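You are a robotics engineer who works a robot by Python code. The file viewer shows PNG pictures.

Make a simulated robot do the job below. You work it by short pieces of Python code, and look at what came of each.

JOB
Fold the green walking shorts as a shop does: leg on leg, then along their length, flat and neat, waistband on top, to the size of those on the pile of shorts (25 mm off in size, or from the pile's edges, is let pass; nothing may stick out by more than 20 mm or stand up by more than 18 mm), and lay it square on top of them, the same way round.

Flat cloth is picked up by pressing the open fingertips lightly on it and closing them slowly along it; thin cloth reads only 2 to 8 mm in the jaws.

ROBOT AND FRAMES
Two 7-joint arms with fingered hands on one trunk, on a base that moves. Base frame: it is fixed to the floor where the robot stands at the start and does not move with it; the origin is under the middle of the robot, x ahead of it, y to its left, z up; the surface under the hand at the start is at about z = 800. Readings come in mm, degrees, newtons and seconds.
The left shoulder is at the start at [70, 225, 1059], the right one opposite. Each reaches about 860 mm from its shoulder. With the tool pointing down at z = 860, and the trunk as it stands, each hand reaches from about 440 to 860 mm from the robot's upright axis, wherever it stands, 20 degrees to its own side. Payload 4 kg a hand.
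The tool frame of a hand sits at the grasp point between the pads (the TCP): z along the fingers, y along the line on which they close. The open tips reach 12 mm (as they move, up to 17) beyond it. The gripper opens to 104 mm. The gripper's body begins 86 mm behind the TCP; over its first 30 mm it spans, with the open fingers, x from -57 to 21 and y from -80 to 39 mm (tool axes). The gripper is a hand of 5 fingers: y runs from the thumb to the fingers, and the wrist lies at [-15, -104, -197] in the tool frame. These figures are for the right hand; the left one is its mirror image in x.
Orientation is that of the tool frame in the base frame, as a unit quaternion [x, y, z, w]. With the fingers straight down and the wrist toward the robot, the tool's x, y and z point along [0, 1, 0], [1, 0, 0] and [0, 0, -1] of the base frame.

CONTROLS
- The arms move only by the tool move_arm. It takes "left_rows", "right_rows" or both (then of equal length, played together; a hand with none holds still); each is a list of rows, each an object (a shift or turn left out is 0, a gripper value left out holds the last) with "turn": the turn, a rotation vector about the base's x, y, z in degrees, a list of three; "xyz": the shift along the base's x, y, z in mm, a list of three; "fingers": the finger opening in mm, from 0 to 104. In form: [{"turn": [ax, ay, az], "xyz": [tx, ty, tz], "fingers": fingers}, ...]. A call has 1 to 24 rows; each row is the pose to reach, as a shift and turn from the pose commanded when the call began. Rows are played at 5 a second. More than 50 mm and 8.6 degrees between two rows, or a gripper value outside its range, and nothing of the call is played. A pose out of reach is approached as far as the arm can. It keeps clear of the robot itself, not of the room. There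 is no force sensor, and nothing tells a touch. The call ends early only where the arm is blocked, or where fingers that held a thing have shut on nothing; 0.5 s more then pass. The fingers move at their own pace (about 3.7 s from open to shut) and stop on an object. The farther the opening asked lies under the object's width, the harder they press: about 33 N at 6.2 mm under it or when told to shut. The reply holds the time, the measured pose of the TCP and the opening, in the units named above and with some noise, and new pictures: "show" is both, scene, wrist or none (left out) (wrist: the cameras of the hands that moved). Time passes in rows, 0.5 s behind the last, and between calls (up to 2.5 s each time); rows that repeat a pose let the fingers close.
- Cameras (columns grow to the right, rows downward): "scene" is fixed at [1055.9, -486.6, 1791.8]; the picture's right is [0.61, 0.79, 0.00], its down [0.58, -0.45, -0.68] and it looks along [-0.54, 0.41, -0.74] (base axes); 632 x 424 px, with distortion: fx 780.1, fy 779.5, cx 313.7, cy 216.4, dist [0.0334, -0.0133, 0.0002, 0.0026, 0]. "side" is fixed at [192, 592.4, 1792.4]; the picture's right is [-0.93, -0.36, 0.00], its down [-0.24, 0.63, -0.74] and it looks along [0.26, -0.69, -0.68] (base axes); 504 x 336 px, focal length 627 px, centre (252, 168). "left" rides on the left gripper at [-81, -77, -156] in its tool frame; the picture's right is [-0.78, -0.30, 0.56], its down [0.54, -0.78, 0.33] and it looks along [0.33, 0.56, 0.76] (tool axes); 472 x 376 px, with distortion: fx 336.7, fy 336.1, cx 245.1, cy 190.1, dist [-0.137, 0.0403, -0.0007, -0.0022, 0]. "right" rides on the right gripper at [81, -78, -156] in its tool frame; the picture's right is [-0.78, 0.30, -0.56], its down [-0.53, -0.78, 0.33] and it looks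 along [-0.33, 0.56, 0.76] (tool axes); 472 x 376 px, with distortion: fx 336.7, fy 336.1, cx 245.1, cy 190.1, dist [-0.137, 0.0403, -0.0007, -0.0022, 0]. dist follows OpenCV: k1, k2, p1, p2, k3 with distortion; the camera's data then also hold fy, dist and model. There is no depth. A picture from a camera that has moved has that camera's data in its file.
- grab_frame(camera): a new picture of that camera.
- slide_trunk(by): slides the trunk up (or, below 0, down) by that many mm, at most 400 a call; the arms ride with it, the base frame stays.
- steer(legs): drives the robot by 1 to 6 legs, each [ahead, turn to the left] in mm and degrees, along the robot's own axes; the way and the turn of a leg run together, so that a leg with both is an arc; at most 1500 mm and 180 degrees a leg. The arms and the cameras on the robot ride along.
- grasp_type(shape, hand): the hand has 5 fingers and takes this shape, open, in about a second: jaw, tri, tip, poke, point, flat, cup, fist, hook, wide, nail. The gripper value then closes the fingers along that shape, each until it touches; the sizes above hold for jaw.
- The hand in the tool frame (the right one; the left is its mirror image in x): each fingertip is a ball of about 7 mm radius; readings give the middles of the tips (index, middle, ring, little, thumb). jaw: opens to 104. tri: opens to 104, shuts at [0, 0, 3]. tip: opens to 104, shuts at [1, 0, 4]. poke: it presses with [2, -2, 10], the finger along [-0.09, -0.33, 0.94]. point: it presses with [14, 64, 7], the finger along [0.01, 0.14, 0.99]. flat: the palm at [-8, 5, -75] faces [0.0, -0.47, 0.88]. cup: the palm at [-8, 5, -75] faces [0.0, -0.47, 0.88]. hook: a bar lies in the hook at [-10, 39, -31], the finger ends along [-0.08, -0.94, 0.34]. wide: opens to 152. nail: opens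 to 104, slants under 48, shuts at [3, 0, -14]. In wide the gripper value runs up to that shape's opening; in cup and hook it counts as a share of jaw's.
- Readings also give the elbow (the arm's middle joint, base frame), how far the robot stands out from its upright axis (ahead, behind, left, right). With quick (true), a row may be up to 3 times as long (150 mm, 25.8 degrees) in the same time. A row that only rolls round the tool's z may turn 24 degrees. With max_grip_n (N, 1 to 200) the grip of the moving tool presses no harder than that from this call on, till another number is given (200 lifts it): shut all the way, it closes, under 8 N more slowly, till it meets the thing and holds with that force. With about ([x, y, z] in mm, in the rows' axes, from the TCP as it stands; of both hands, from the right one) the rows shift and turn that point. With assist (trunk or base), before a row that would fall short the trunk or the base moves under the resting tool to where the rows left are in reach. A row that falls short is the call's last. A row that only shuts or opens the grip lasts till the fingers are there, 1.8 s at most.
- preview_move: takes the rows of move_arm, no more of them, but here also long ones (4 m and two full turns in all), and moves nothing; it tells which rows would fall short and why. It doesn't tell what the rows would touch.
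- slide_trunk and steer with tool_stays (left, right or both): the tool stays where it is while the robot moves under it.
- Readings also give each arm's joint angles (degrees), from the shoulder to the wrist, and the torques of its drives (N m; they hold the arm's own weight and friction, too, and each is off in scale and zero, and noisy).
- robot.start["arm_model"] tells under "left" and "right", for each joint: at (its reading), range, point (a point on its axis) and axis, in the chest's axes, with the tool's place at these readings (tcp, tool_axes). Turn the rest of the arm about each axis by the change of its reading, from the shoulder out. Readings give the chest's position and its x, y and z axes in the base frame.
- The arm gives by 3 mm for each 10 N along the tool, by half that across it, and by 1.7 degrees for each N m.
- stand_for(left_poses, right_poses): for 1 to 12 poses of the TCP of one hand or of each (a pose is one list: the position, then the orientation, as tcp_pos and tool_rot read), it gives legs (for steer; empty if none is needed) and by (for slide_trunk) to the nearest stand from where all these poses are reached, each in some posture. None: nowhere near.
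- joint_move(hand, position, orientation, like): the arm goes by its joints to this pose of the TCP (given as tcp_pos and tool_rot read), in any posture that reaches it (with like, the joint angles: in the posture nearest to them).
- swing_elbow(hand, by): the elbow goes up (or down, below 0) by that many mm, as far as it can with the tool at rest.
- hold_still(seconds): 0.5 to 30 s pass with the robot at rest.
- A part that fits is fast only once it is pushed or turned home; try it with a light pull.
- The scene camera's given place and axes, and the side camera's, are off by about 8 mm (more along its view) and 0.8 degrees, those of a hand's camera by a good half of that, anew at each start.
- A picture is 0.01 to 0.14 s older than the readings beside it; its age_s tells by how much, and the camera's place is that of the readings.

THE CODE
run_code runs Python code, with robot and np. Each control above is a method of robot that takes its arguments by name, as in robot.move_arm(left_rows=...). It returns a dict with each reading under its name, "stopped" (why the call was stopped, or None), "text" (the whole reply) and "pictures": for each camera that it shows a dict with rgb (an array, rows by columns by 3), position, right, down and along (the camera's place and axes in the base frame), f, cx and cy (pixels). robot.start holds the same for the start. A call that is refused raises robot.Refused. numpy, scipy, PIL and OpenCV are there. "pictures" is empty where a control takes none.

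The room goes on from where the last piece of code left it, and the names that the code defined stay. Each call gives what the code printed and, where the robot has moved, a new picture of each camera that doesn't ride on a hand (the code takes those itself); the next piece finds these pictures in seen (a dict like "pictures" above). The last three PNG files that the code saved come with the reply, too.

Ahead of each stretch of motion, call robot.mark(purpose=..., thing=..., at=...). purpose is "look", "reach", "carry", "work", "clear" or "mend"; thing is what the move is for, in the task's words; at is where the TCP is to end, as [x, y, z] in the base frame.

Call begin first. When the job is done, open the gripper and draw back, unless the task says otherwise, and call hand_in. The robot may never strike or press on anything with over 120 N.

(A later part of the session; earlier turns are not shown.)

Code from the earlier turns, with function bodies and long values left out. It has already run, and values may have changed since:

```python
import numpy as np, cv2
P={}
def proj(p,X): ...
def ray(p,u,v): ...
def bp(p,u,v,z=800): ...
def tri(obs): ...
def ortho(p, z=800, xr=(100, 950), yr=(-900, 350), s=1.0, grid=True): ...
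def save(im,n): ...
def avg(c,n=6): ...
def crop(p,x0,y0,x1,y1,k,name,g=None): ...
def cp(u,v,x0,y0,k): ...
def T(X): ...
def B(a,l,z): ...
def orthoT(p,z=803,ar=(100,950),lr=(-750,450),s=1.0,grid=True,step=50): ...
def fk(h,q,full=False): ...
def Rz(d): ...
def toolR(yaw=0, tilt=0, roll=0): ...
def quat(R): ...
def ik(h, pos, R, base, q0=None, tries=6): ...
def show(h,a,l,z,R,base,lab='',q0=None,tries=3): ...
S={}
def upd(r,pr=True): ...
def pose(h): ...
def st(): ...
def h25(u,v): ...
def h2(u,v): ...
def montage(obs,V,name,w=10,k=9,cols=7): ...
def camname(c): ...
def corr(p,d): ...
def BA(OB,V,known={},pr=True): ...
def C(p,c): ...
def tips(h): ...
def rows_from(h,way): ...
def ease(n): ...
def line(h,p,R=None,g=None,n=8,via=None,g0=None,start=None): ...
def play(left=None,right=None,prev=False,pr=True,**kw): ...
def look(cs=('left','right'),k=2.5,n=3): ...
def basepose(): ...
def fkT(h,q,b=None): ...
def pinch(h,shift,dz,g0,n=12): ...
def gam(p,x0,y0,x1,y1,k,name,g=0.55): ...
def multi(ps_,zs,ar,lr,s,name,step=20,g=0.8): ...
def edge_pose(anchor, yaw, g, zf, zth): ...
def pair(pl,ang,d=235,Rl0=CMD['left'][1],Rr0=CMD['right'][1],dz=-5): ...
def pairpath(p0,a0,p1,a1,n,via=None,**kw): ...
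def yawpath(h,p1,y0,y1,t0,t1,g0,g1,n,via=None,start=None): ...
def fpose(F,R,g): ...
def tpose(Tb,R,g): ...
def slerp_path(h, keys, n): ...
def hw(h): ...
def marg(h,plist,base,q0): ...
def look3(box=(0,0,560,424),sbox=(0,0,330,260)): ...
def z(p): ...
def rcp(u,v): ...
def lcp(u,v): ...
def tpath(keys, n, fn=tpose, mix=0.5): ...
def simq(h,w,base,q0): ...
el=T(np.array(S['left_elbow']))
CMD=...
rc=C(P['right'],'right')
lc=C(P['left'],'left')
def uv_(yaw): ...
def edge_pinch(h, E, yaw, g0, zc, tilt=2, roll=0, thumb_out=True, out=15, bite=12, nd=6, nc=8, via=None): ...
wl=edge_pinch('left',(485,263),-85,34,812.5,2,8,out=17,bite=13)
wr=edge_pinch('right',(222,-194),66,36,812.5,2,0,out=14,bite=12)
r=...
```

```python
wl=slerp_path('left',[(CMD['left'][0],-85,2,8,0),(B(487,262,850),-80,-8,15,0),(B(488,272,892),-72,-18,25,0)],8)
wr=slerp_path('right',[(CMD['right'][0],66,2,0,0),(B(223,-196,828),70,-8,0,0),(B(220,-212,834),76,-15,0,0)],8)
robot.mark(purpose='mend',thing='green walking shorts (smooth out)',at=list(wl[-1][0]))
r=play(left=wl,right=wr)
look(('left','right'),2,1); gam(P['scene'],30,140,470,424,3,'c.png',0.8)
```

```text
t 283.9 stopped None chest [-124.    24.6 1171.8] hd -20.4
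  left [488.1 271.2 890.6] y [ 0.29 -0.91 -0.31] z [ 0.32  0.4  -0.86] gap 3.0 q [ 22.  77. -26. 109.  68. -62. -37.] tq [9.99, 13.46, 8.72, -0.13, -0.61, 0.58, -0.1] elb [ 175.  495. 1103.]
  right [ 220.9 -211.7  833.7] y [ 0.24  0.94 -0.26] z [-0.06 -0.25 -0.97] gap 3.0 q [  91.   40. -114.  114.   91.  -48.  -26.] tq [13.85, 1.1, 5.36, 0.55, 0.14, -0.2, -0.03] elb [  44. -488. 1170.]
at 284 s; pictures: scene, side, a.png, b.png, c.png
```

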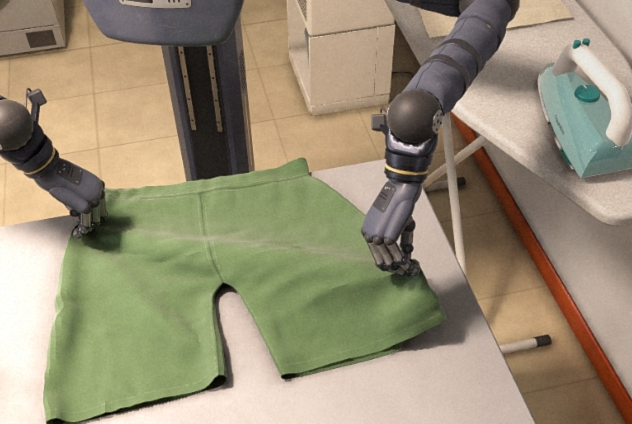

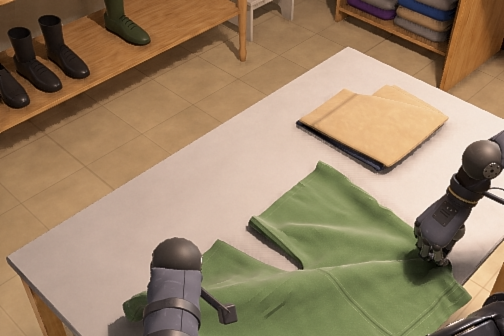

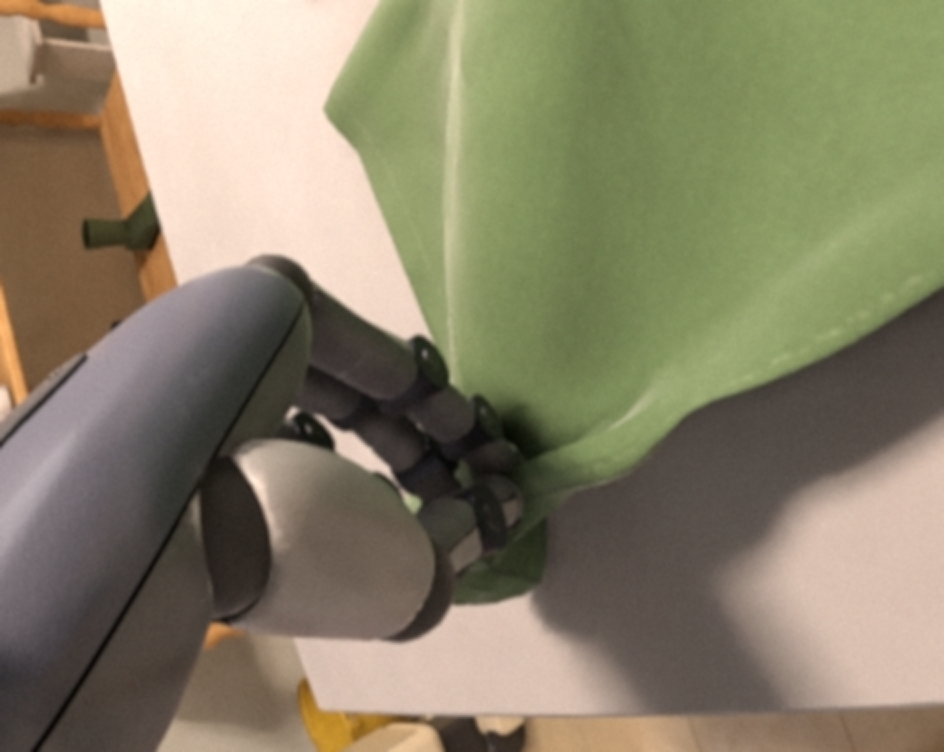

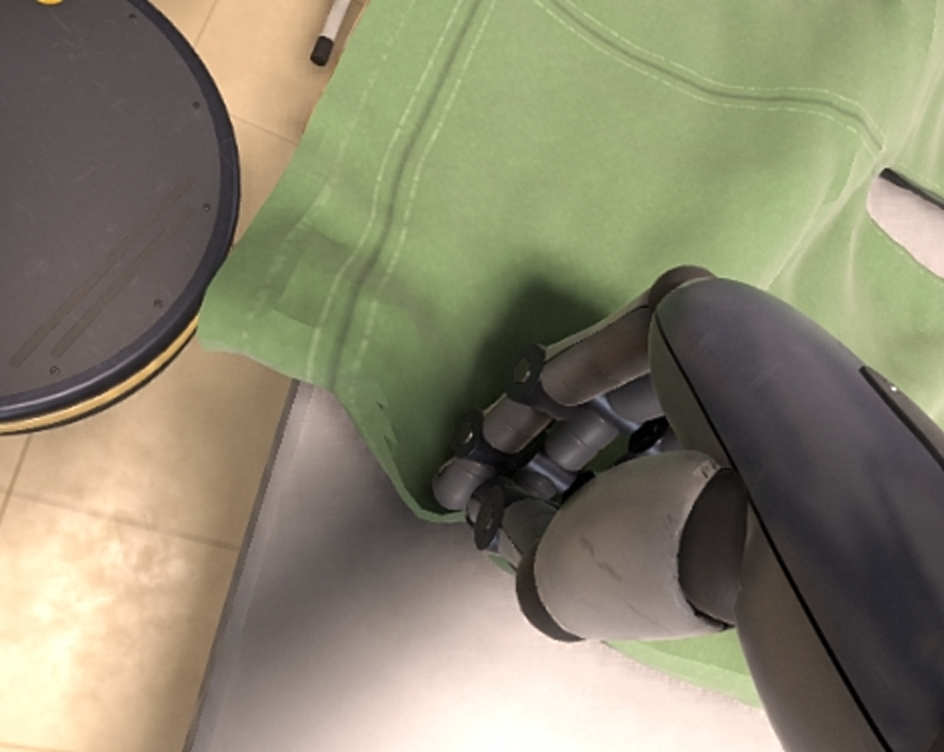

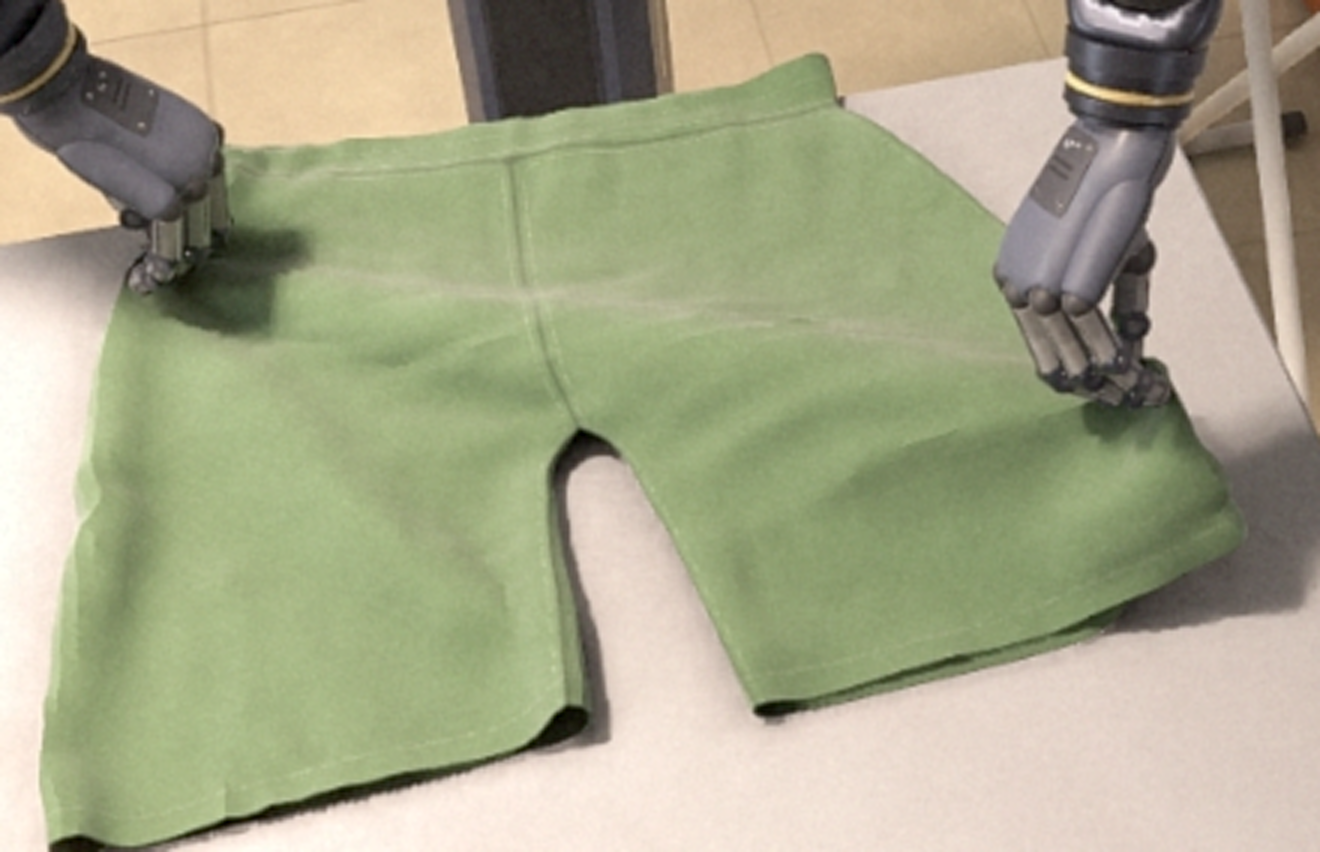

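```python
wl=slerp_path('left',[(CMD['left'][0],-72,-18,25,0),(B(488,280,855),-74,-14,20,0),(B(488,280,826),-76,-8,12,0)],6)
wr=slerp_path('right',[(CMD['right'][0],76,-15,0,0),(B(221,-211,828),74,-10,0,0),(B(222,-208,823),72,-5,0,0)],6)
wl+=slerp_path('left',[(B(488,280,826),-76,-8,12,0),(B(488,281,828),-76,-6,12,22),(B(505,286,865),-76,0,12,38)],8)
wr+=slerp_path('right',[(B(222,-208,823),72,-5,0,0),(B(222,-209,826),72,-5,0,22),(B(245,-215,875),72,0,0,38)],8)
robot.mark(purpose='clear',thing='green walking shorts',at=list(wl[-1][0]))
r=play(left=wl,right=wr)
look(('left','right'),2,2); save(orthoT(C(P['scene'],'scene'),806,(80,720),(-400,400),1.6),'c.png')
```

```text
t 287.5 stopped None chest [-124.    24.5 1173.4] hd -20.4
  left [505.1 285.9 864.2] y [ 0.25 -0.97  0.  ] z [ 0.2   0.05 -0.98] gap 37.0 q [ 15.  77. -22.  90. 104. -54. -64.] tq [9.87, 13.89, 7.84, 0.9, 0.33, 0.55, -0.01] elb [ 168.  496. 1099.]
  right [ 245.3 -215.9  874.3] y [ 0.31  0.95 -0.  ] z [ 0. -0. -1.] gap 37.7 q [  88.   48. -106.  112.  106.  -43.  -42.] tq [14.07, 0.01, 6.3, 0.51, 0.17, 0.7, 0.04] elb [-1.000e+00 -5.120e+02  1.159e+03]
at 287 s; pictures: scene, side, a.png, b.png, c.png
```

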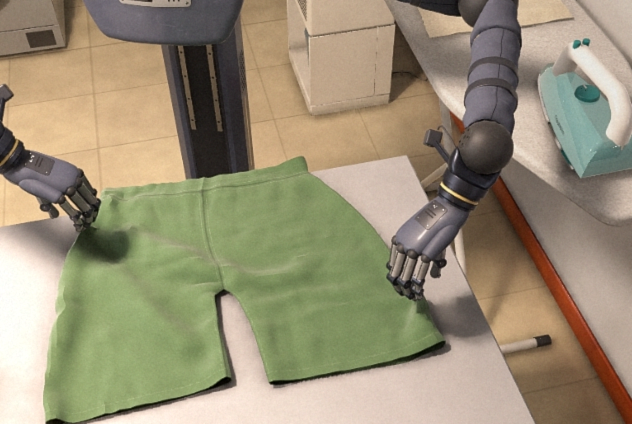

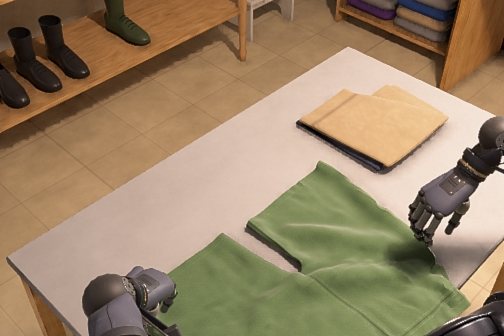

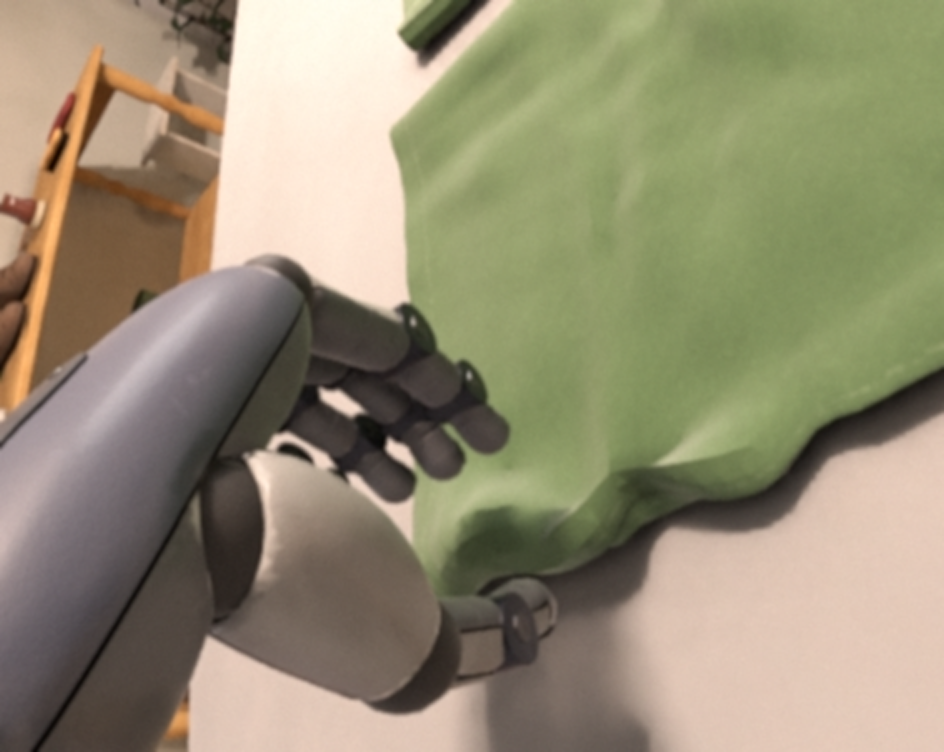

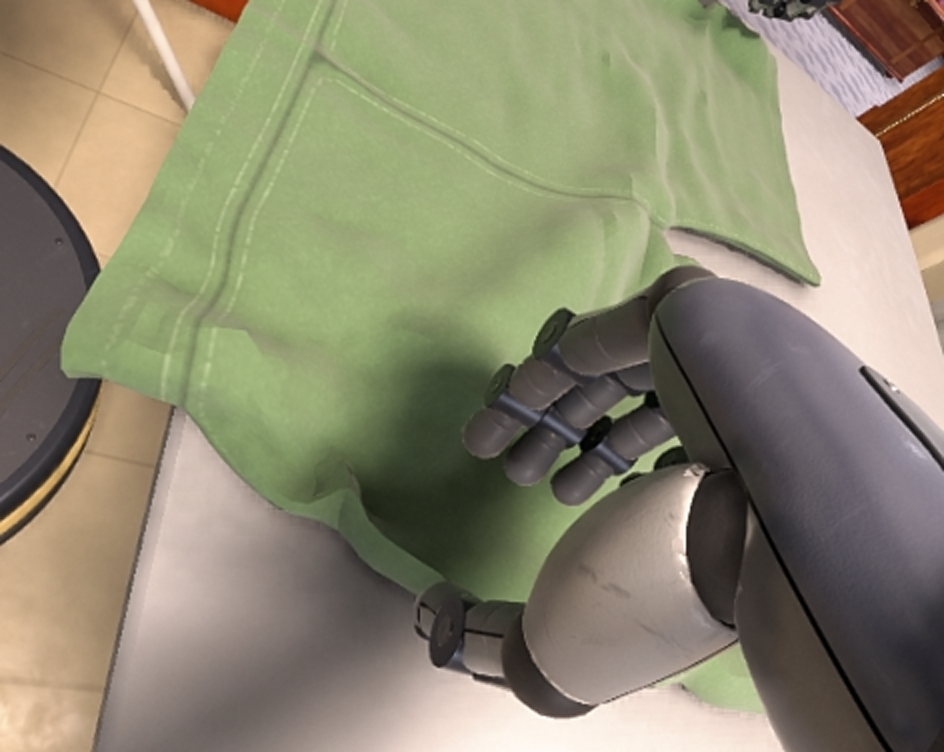

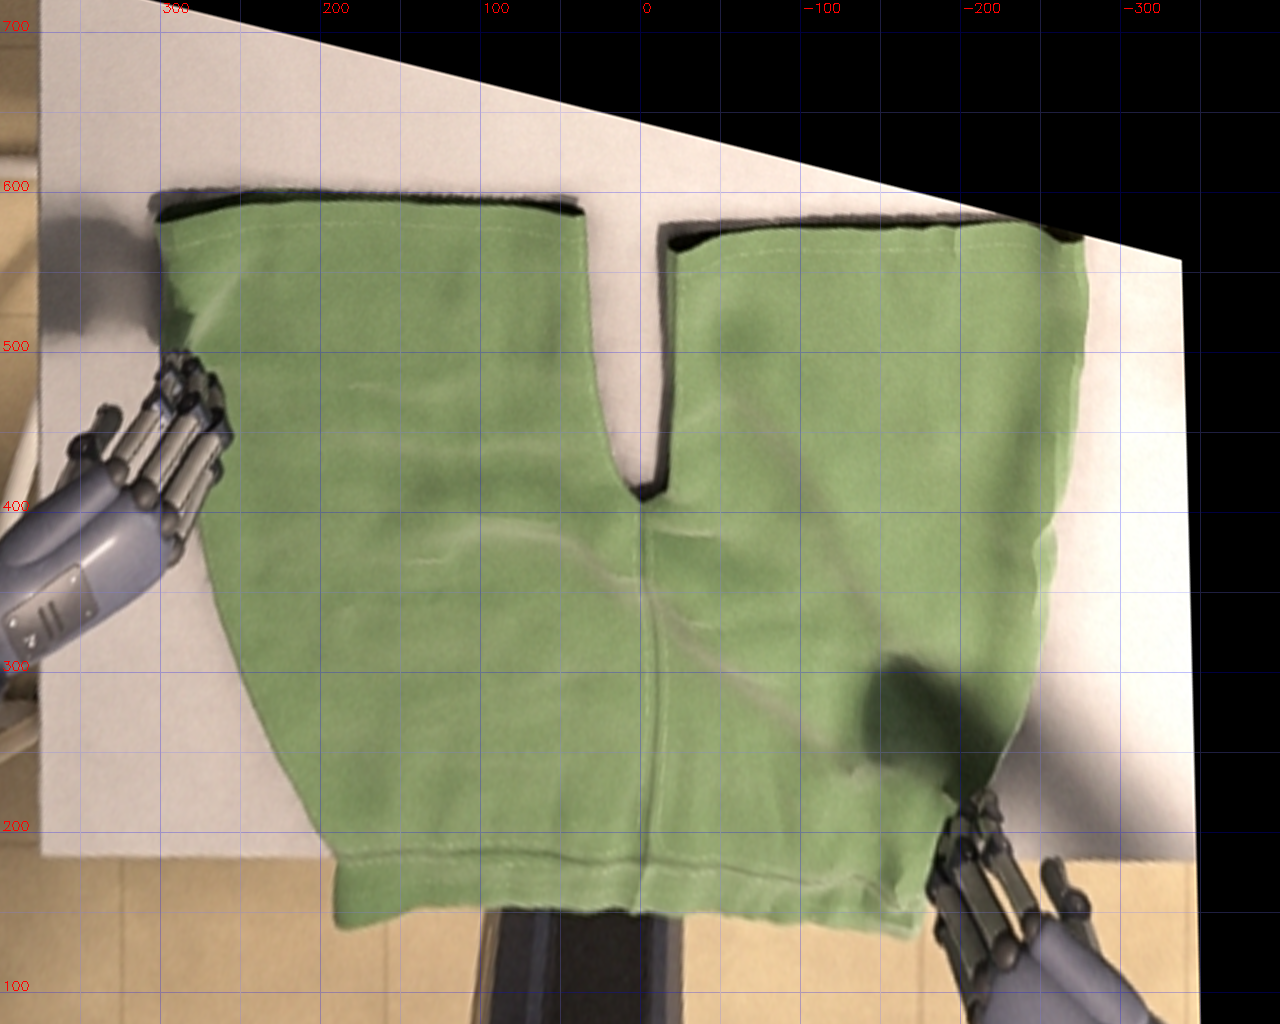

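```python
wl=slerp_path('left',[(CMD['left'][0],-76,0,12,38),(B(545,288,868),-82,0,12,40)],10)
wr=slerp_path('right',[(CMD['right'][0],72,0,0,38),(B(380,-250,885),76,0,-8,40),(B(515,-268,868),80,0,-16,40)],10)
r=play(left=wl,right=wr,prev=True)
if 'every row' in r['text']:
    robot.mark(purpose='reach',thing='green walking shorts (hem corners)',at=list(wr[-1][0]))
    r=play(left=wl,right=wr)
    for c in P: P[c]=avg(c,3)
    gam(P['left'],130,130,430,376,4,'a.png',0.75); gam(P['right'],40,130,340,376,4,'b.png',0.75)
    save(np.hstack([cv2.resize(P['scene']['rgb'][330:424,30:260],None,fx=3.5,fy=3.5,interpolation=cv2.INTER_CUBIC),cv2.resize(P['scene']['rgb'][300:394,250:480],None,fx=3.5,fy=3.5,interpolation=cv2.INTER_CUBIC)]),'c.png')
```

```text
every row is in reach
left fingertips at the last pose, as now bent (base frame): [[602.0, 28.0, 862.0], [619.0, 24.0, 865.0], [634.0, 20.0, 872.0], [645.0, 14.0, 887.0], [622.0, 78.0, 864.0]]
right fingertips at the last pose, as now bent (base frame): [[379.0, -424.0, 862.0], [393.0, -433.0, 866.0], [405.0, -441.0, 874.0], [416.0, -446.0, 891.0], [355.0, -472.0, 864.0]]
t 290.0 stopped None chest [-124.6   23.9 1171.5] hd -20.4
  left [544.7 287.1 867.1] y [ 0.14 -0.99 -0.01] z [ 0.2   0.04 -0.98] gap 39.2 q [ 30.  67. -25.  77.  99. -67. -74.] tq [10.88, 13.02, 7.62, 2.35, 0.51, 0.61, 0.08] elb [ 204.  462. 1061.]
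  right [ 514.8 -268.6  866.9] y [0.17 0.98 0.  ] z [ 0.27 -0.04 -0.96] gap 40.3 q [ 79.  10. -89.  34. 122. -62. -95.] tq [21.12, 0.55, 3.37, 1.35, 0.48, 0.35, 0.11] elb [ 151. -362. 1112.]
at 290 s; pictures: scene, side, a.png, b.png, c.png
```

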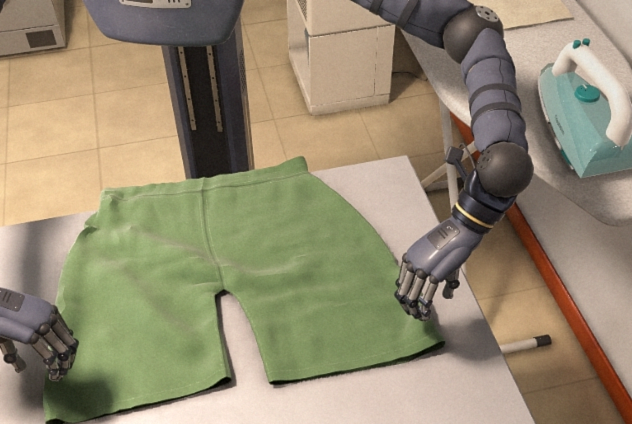

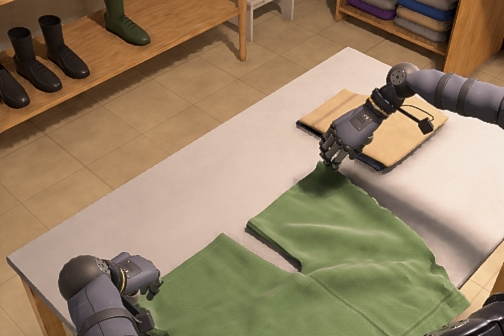

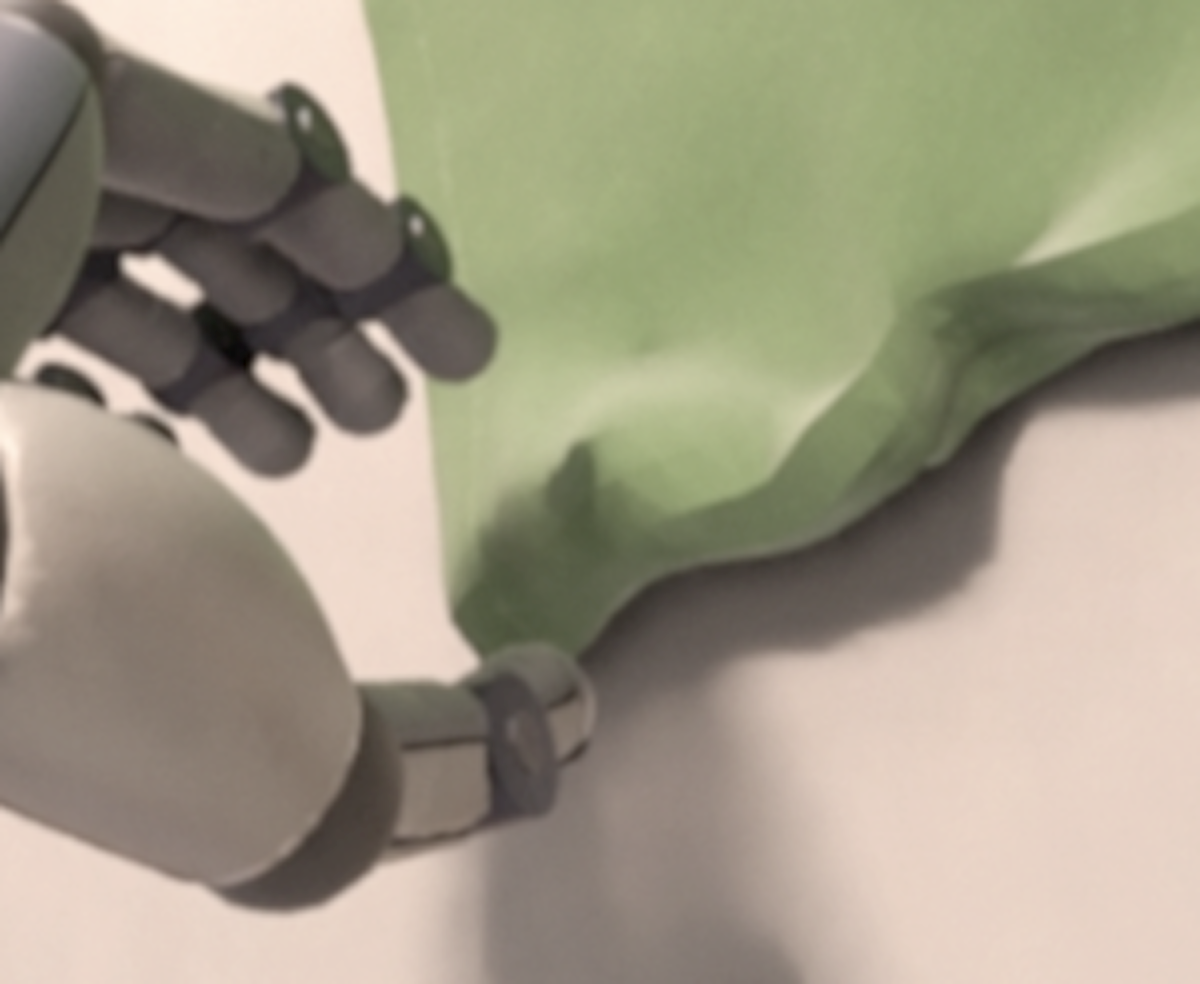

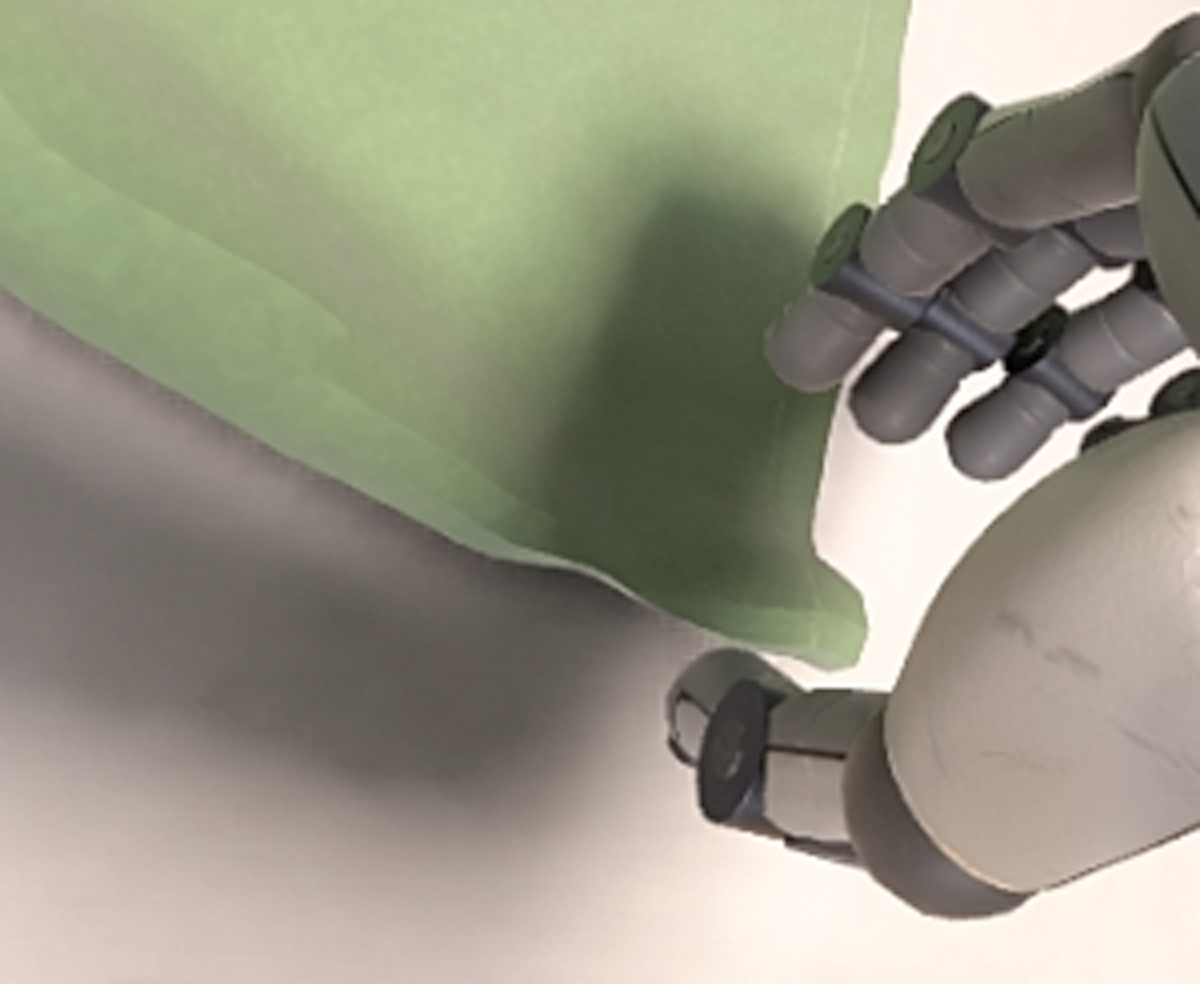

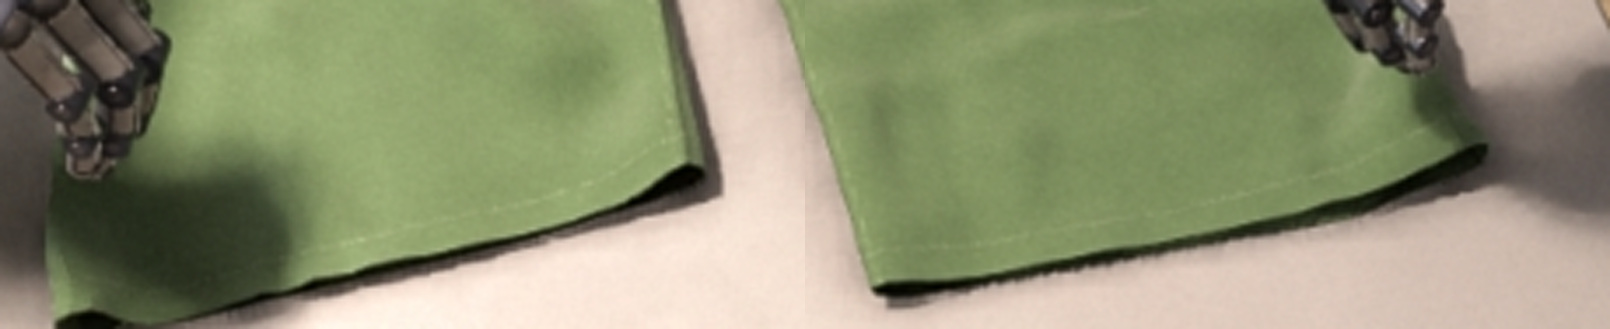

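```python
lc=C(P['left'],'left'); sc=C(P['scene'],'scene'); sd=C(P['side'],'side')
multi([lc,sc],[814],(440,640),(220,340),5,'a.png')
multi([sd,sc],[810],(380,620),(-310,60),2.2,'b.png')
```

```text
at 290 s; pictures: a.png, b.png
```

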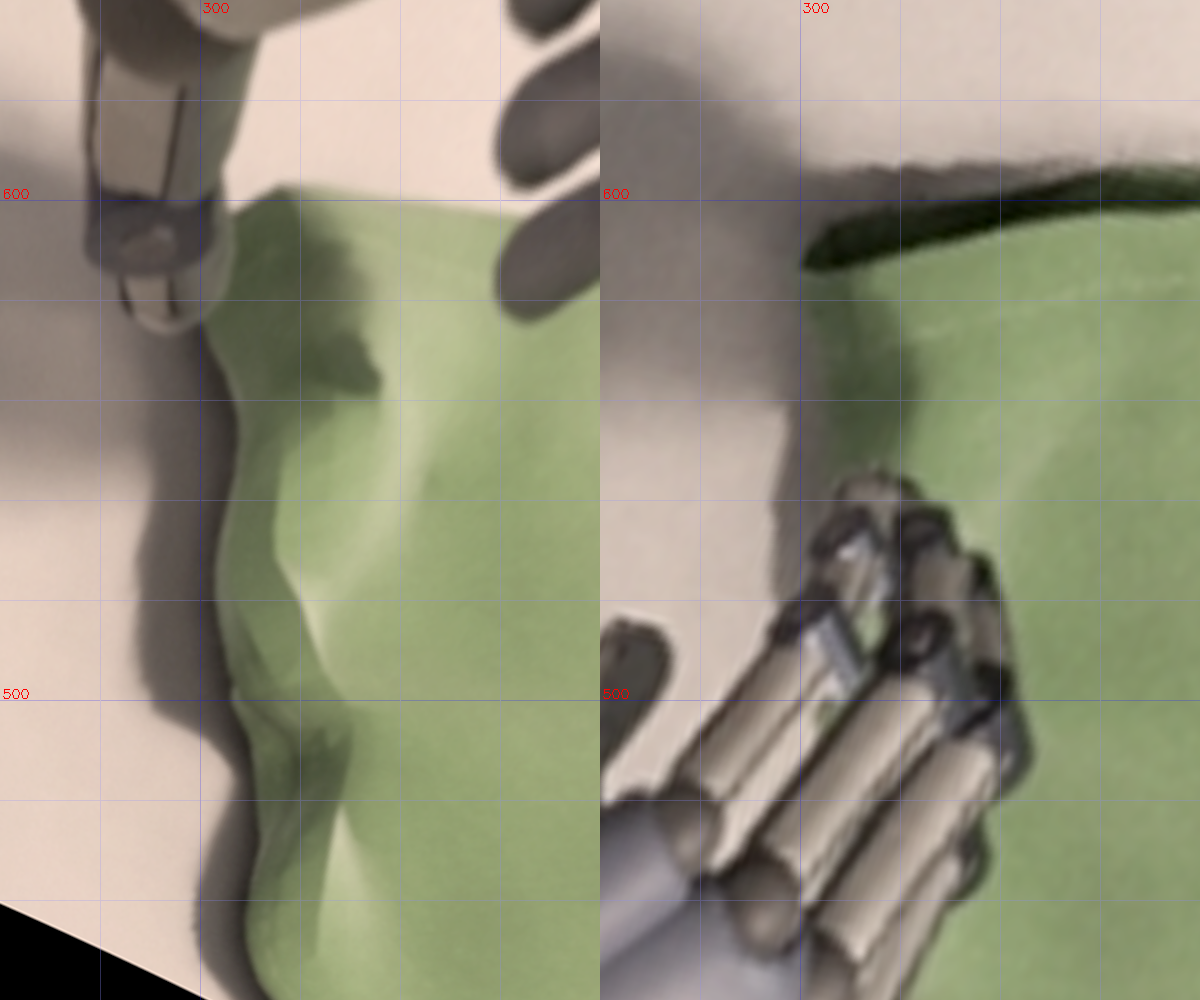

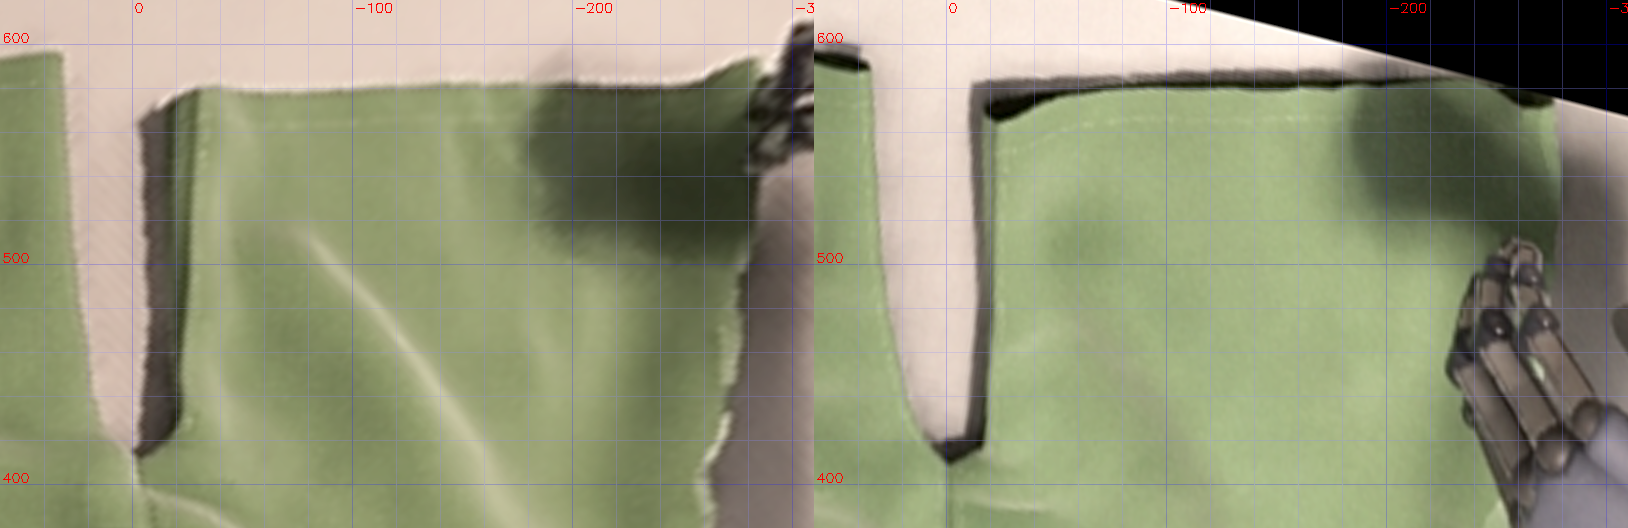

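```python
def tnow(h,g): return T(CMD[h][0]+CMD[h][1]@np.array([0,-(g/2+7.5),3.2]))
def fnow(h,g): return T(CMD[h][0]+CMD[h][1]@np.array([0,(g/2+7),4.]))
wl=tpath([(*tnow('left',40),-82,0,12,40),(560,324,830,-84,16,9,44),(562,316,809.5,-85,24,6,44),(562,304,808.6,-85,25,6,44),(562,284,808.6,-85,25,6,44)],12)
wl+=[tpose(B(562,284-1*s,808.8),toolR(-85,25,6),44*(1-s)) for s in np.arange(1,10)/9]; wl+=[wl[-1]]*3
wr=tpath([(*fnow('right',40),80,0,-16,40),(508,-150,850,85,-6,-10,40),(505,-86,826,88,-10,-7,40),(505,-78,809.9,88,-10,-7,40)],12,fn=fpose)
wr+=[fpose(B(505,-78+20*s,809.8),toolR(88,-10,-7),40) for s in ease(5)]
wr+=tpath([(505,-58,809.8,88,-10,-7,40),(500,-56,835,88,-9,-6,40),(450,-20,880,90,-6,-4,40)],7,fn=fpose)
r=play(left=wl,right=wr,prev=True)
if 'every row' in r['text']:
    robot.mark(purpose='reach',thing='green walking shorts (left hem corner)',at=list(wl[-1][0]))
    r=play(left=wl,right=wr)
    look(('left','right'),2,2); save(orthoT(C(P['scene'],'scene'),806,(80,720),(-400,400),1.6),'c.png')
```

```text
right hand would fall short: row 11, 12, 13, 14, 15, 16, 17, 18 (row 11: the arm is stretched; short by 6.0 mm and 0.0 degrees; another posture of the arm reaches the last pose; with assist the robot looks for a place from which the rows are in reach)
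left fingertips at the last pose, as now bent (base frame): [[613.0, 13.0, 821.0], [629.0, 8.0, 823.0], [644.0, 5.0, 827.0], [659.0, 4.0, 841.0], [634.0, 58.0, 799.0]]
right fingertips at the last pose, as now bent (base frame): [[401.0, -192.0, 879.0], [416.0, -199.0, 880.0], [431.0, -204.0, 884.0], [447.0, -206.0, 898.0], [385.0, -245.0, 886.0]]
at 290 s; pictures: scene, side
```

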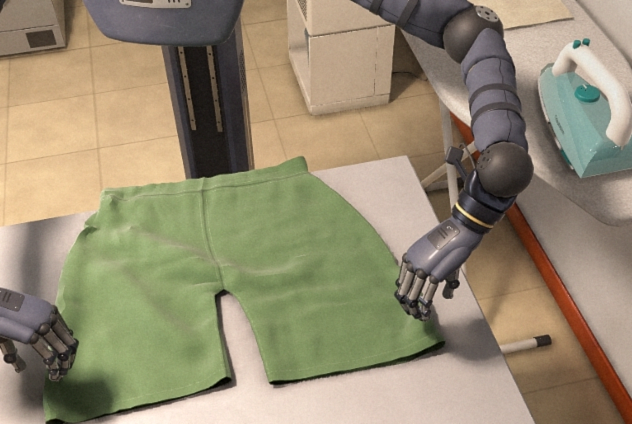

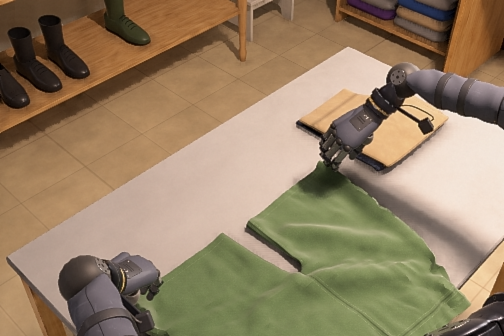

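```python
wr=tpath([(*fnow('right',40),80,0,-16,40),(508,-150,850,66,-5,-9,40),(505,-84,826,52,-8,-3,40),(505,-76,809.9,50,-8,-2,40)],12,fn=fpose)
wr+=[fpose(B(505,-76+20*s,809.8),toolR(50,-8,-2),40) for s in ease(5)]
wr+=tpath([(505,-56,809.8,50,-8,-2,40),(500,-54,835,52,-8,-2,40),(440,-10,880,66,-5,-2,40)],7,fn=fpose)
r=play(left=wl,right=wr,prev=True)
if 'every row' in r['text']:
    robot.mark(purpose='reach',thing='green walking shorts (left hem corner)',at=list(wl[-1][0]))
    r=play(left=wl,right=wr)
    look(('left','right'),2,2); save(orthoT(C(P['scene'],'scene'),806,(80,720),(-400,400),1.6),'c.png')
```

```text
every row is in reach
left fingertips at the last pose, as now bent (base frame): [[613.0, 13.0, 821.0], [629.0, 8.0, 823.0], [644.0, 5.0, 827.0], [659.0, 4.0, 841.0], [634.0, 58.0, 799.0]]
right fingertips at the last pose, as now bent (base frame): [[397.0, -177.0, 879.0], [408.0, -190.0, 880.0], [420.0, -200.0, 883.0], [433.0, -210.0, 896.0], [361.0, -219.0, 885.0]]
t 295.4 stopped None chest [-123.9   24.5 1171.9] hd -20.4
  left [562.9 277.3 813.1] y [ 0.09 -0.9   0.42] z [ 0.14 -0.41 -0.9 ] gap 5.5 q [  37.   50.  -19.   39.  115.  -84. -103.] tq [12.98, 11.97, 4.86, 3.86, 0.92, 0.05, 0.03] elb [ 243.  395. 1012.]
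  right [429.6 -34.8 885.3] y [ 0.41  0.91 -0.09] z [-0.  -0.1 -1. ] gap 39.6 q [ 80.   3. -90.  68.  92. -56. -26.] tq [18.33, -1.67, 6.61, 0.98, 0.21, 0.55, 0.0] elb [ 169. -322. 1115.]
at 295 s; pictures: scene, side, a.png, b.png, c.png
```

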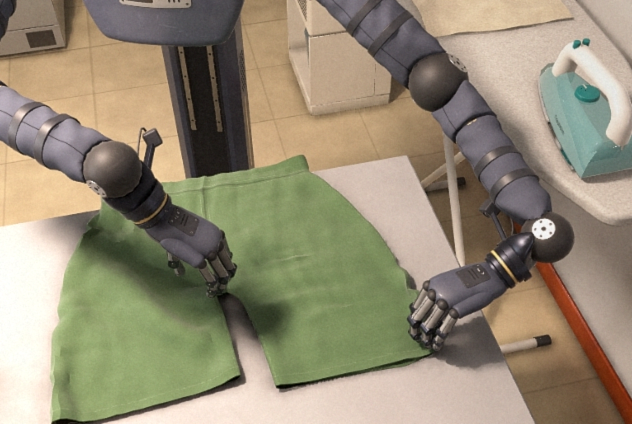

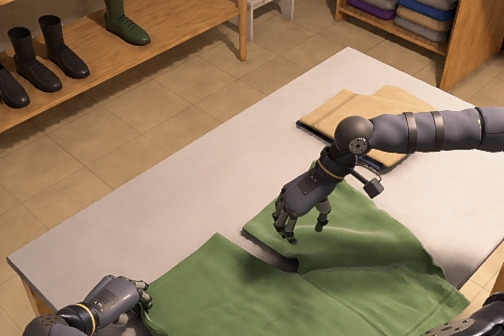

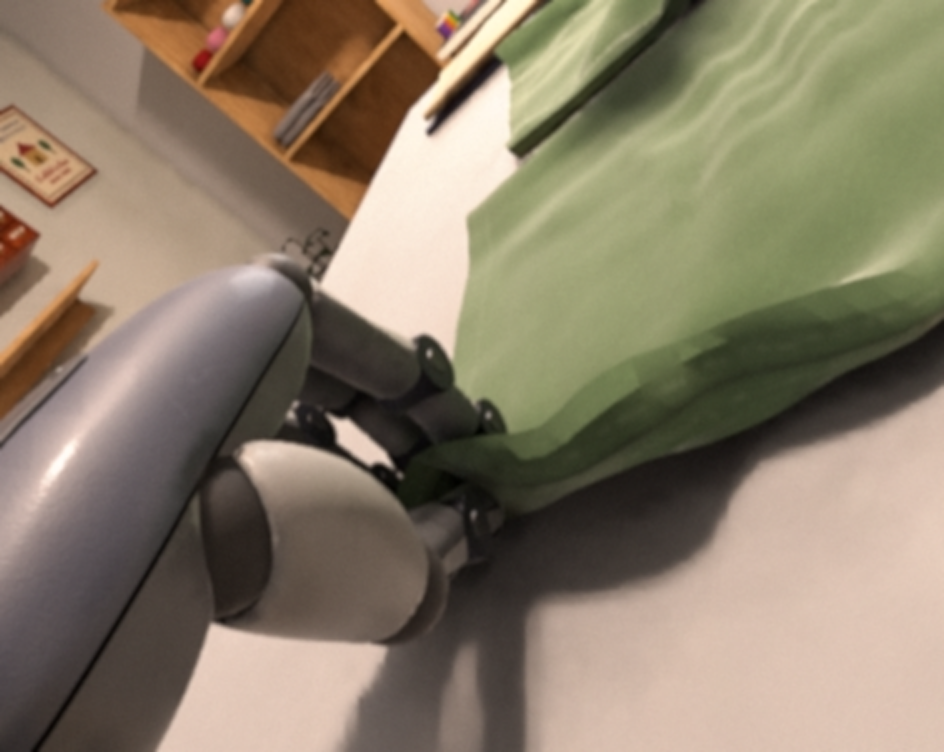

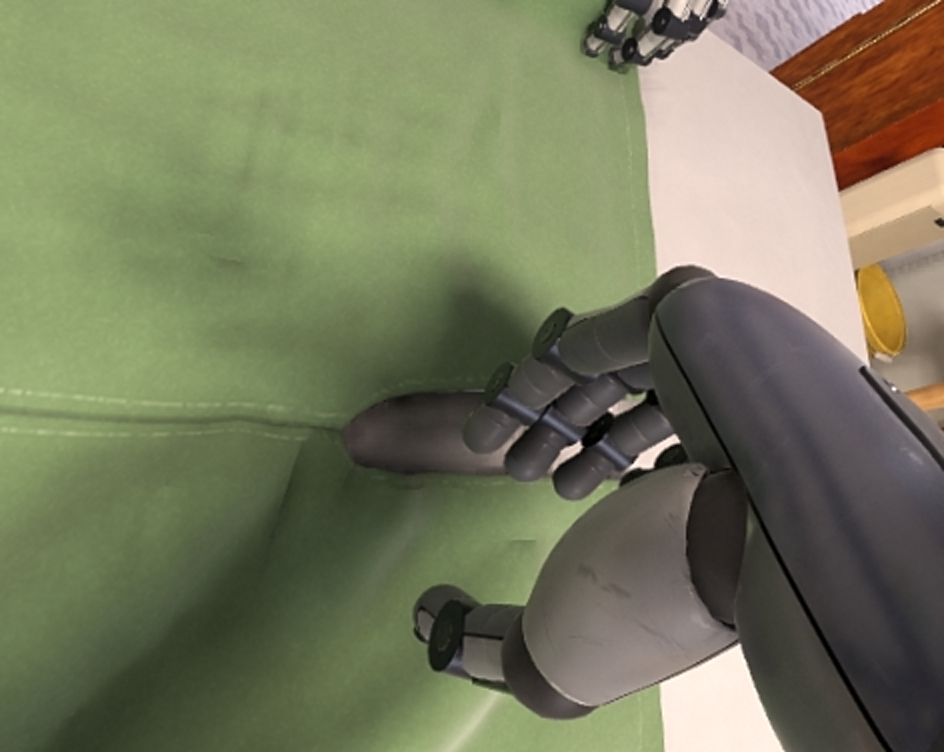

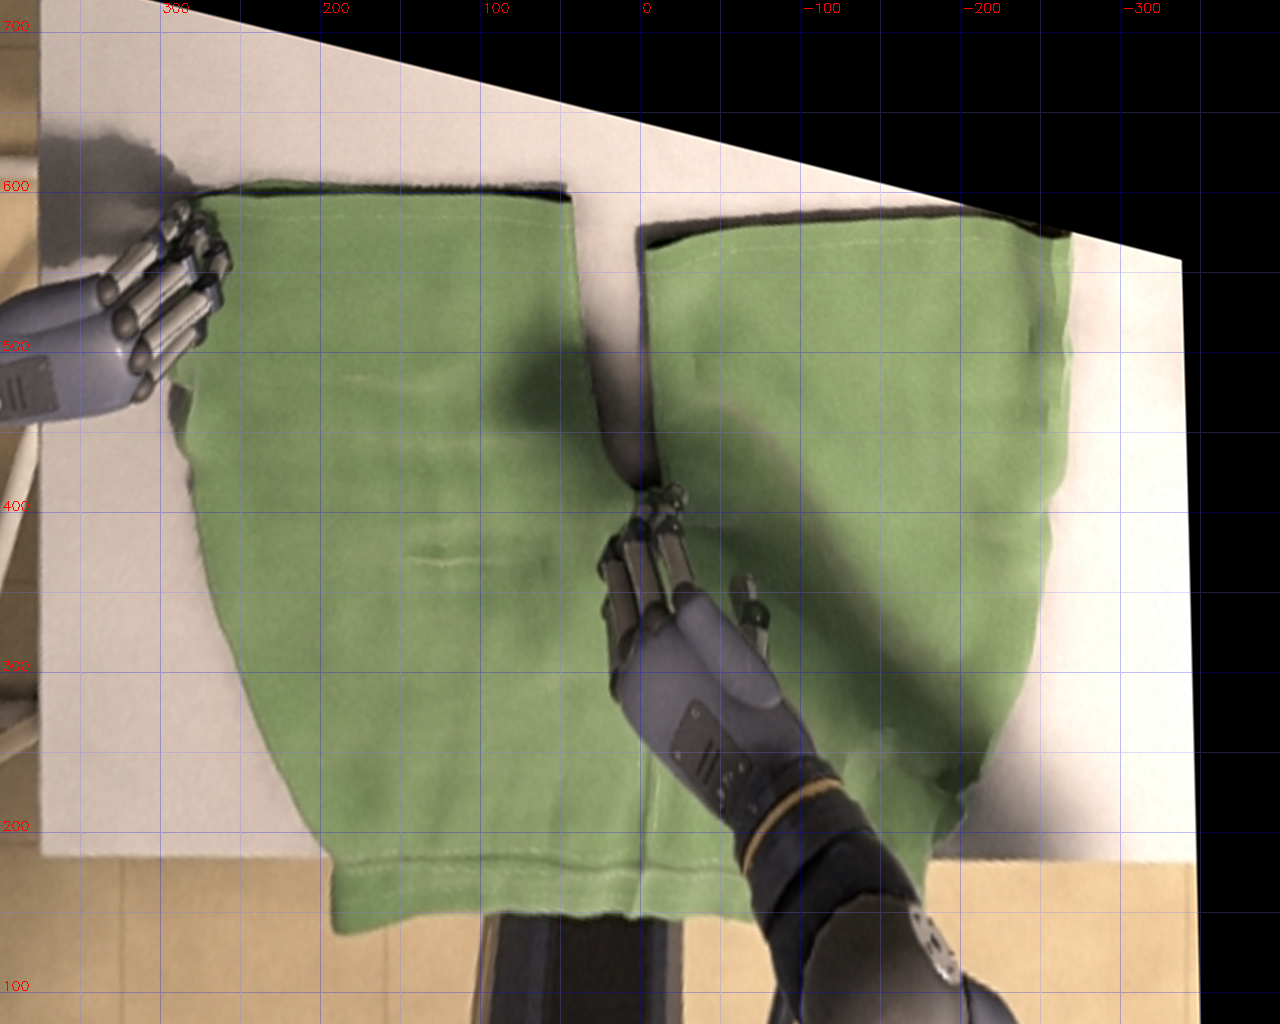

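```python
wr=slerp_path('right',[(CMD['right'][0],66,-5,-2,40),(B(320,100,895),82,-5,-2,40),(B(198,200,862),96,-6,0,40)],12)
r=play(right=wr,prev=True)
if 'every row' in r['text']:
    robot.mark(purpose='reach',thing='green walking shorts (left waist corner)',at=list(wr[-1][0]))
    r=play(right=wr)
    for c in P: P[c]=avg(c,2)
    crop(P['right'],0,0,472,376,2.5,'a.png'); multi([C(P['right'],'right')],[806],(100,320),(100,300),4.5,'b.png')
```

```text
every row is in reach
right fingertips at the last pose, as now bent (base frame): [[262.0, 133.0, 854.0], [278.0, 128.0, 854.0], [294.0, 125.0, 857.0], [310.0, 123.0, 870.0], [252.0, 79.0, 861.0]]
t 298.3 stopped None chest [-124.1   24.8 1171.7] hd -20.4
  left [562.7 277.4 813.2] y [ 0.09 -0.9   0.42] z [ 0.14 -0.41 -0.9 ] gap 4.4 q [  37.   50.  -19.   39.  115.  -84. -103.] tq [12.79, 12.22, 4.94, 3.75, 0.91, 0.03, 0.01] elb [ 243.  395. 1012.]
  right [198.3 200.2 860.7] y [-0.1   0.99 -0.1 ] z [ 0.01 -0.1  -0.99] gap 40.0 q [ 68. -20. -93.  85.  76. -62. -13.] tq [11.51, -4.02, 6.24, 2.88, 0.13, 0.69, -0.01] elb [ 173. -188. 1059.]
at 298 s; pictures: scene, side, a.png, b.png
```

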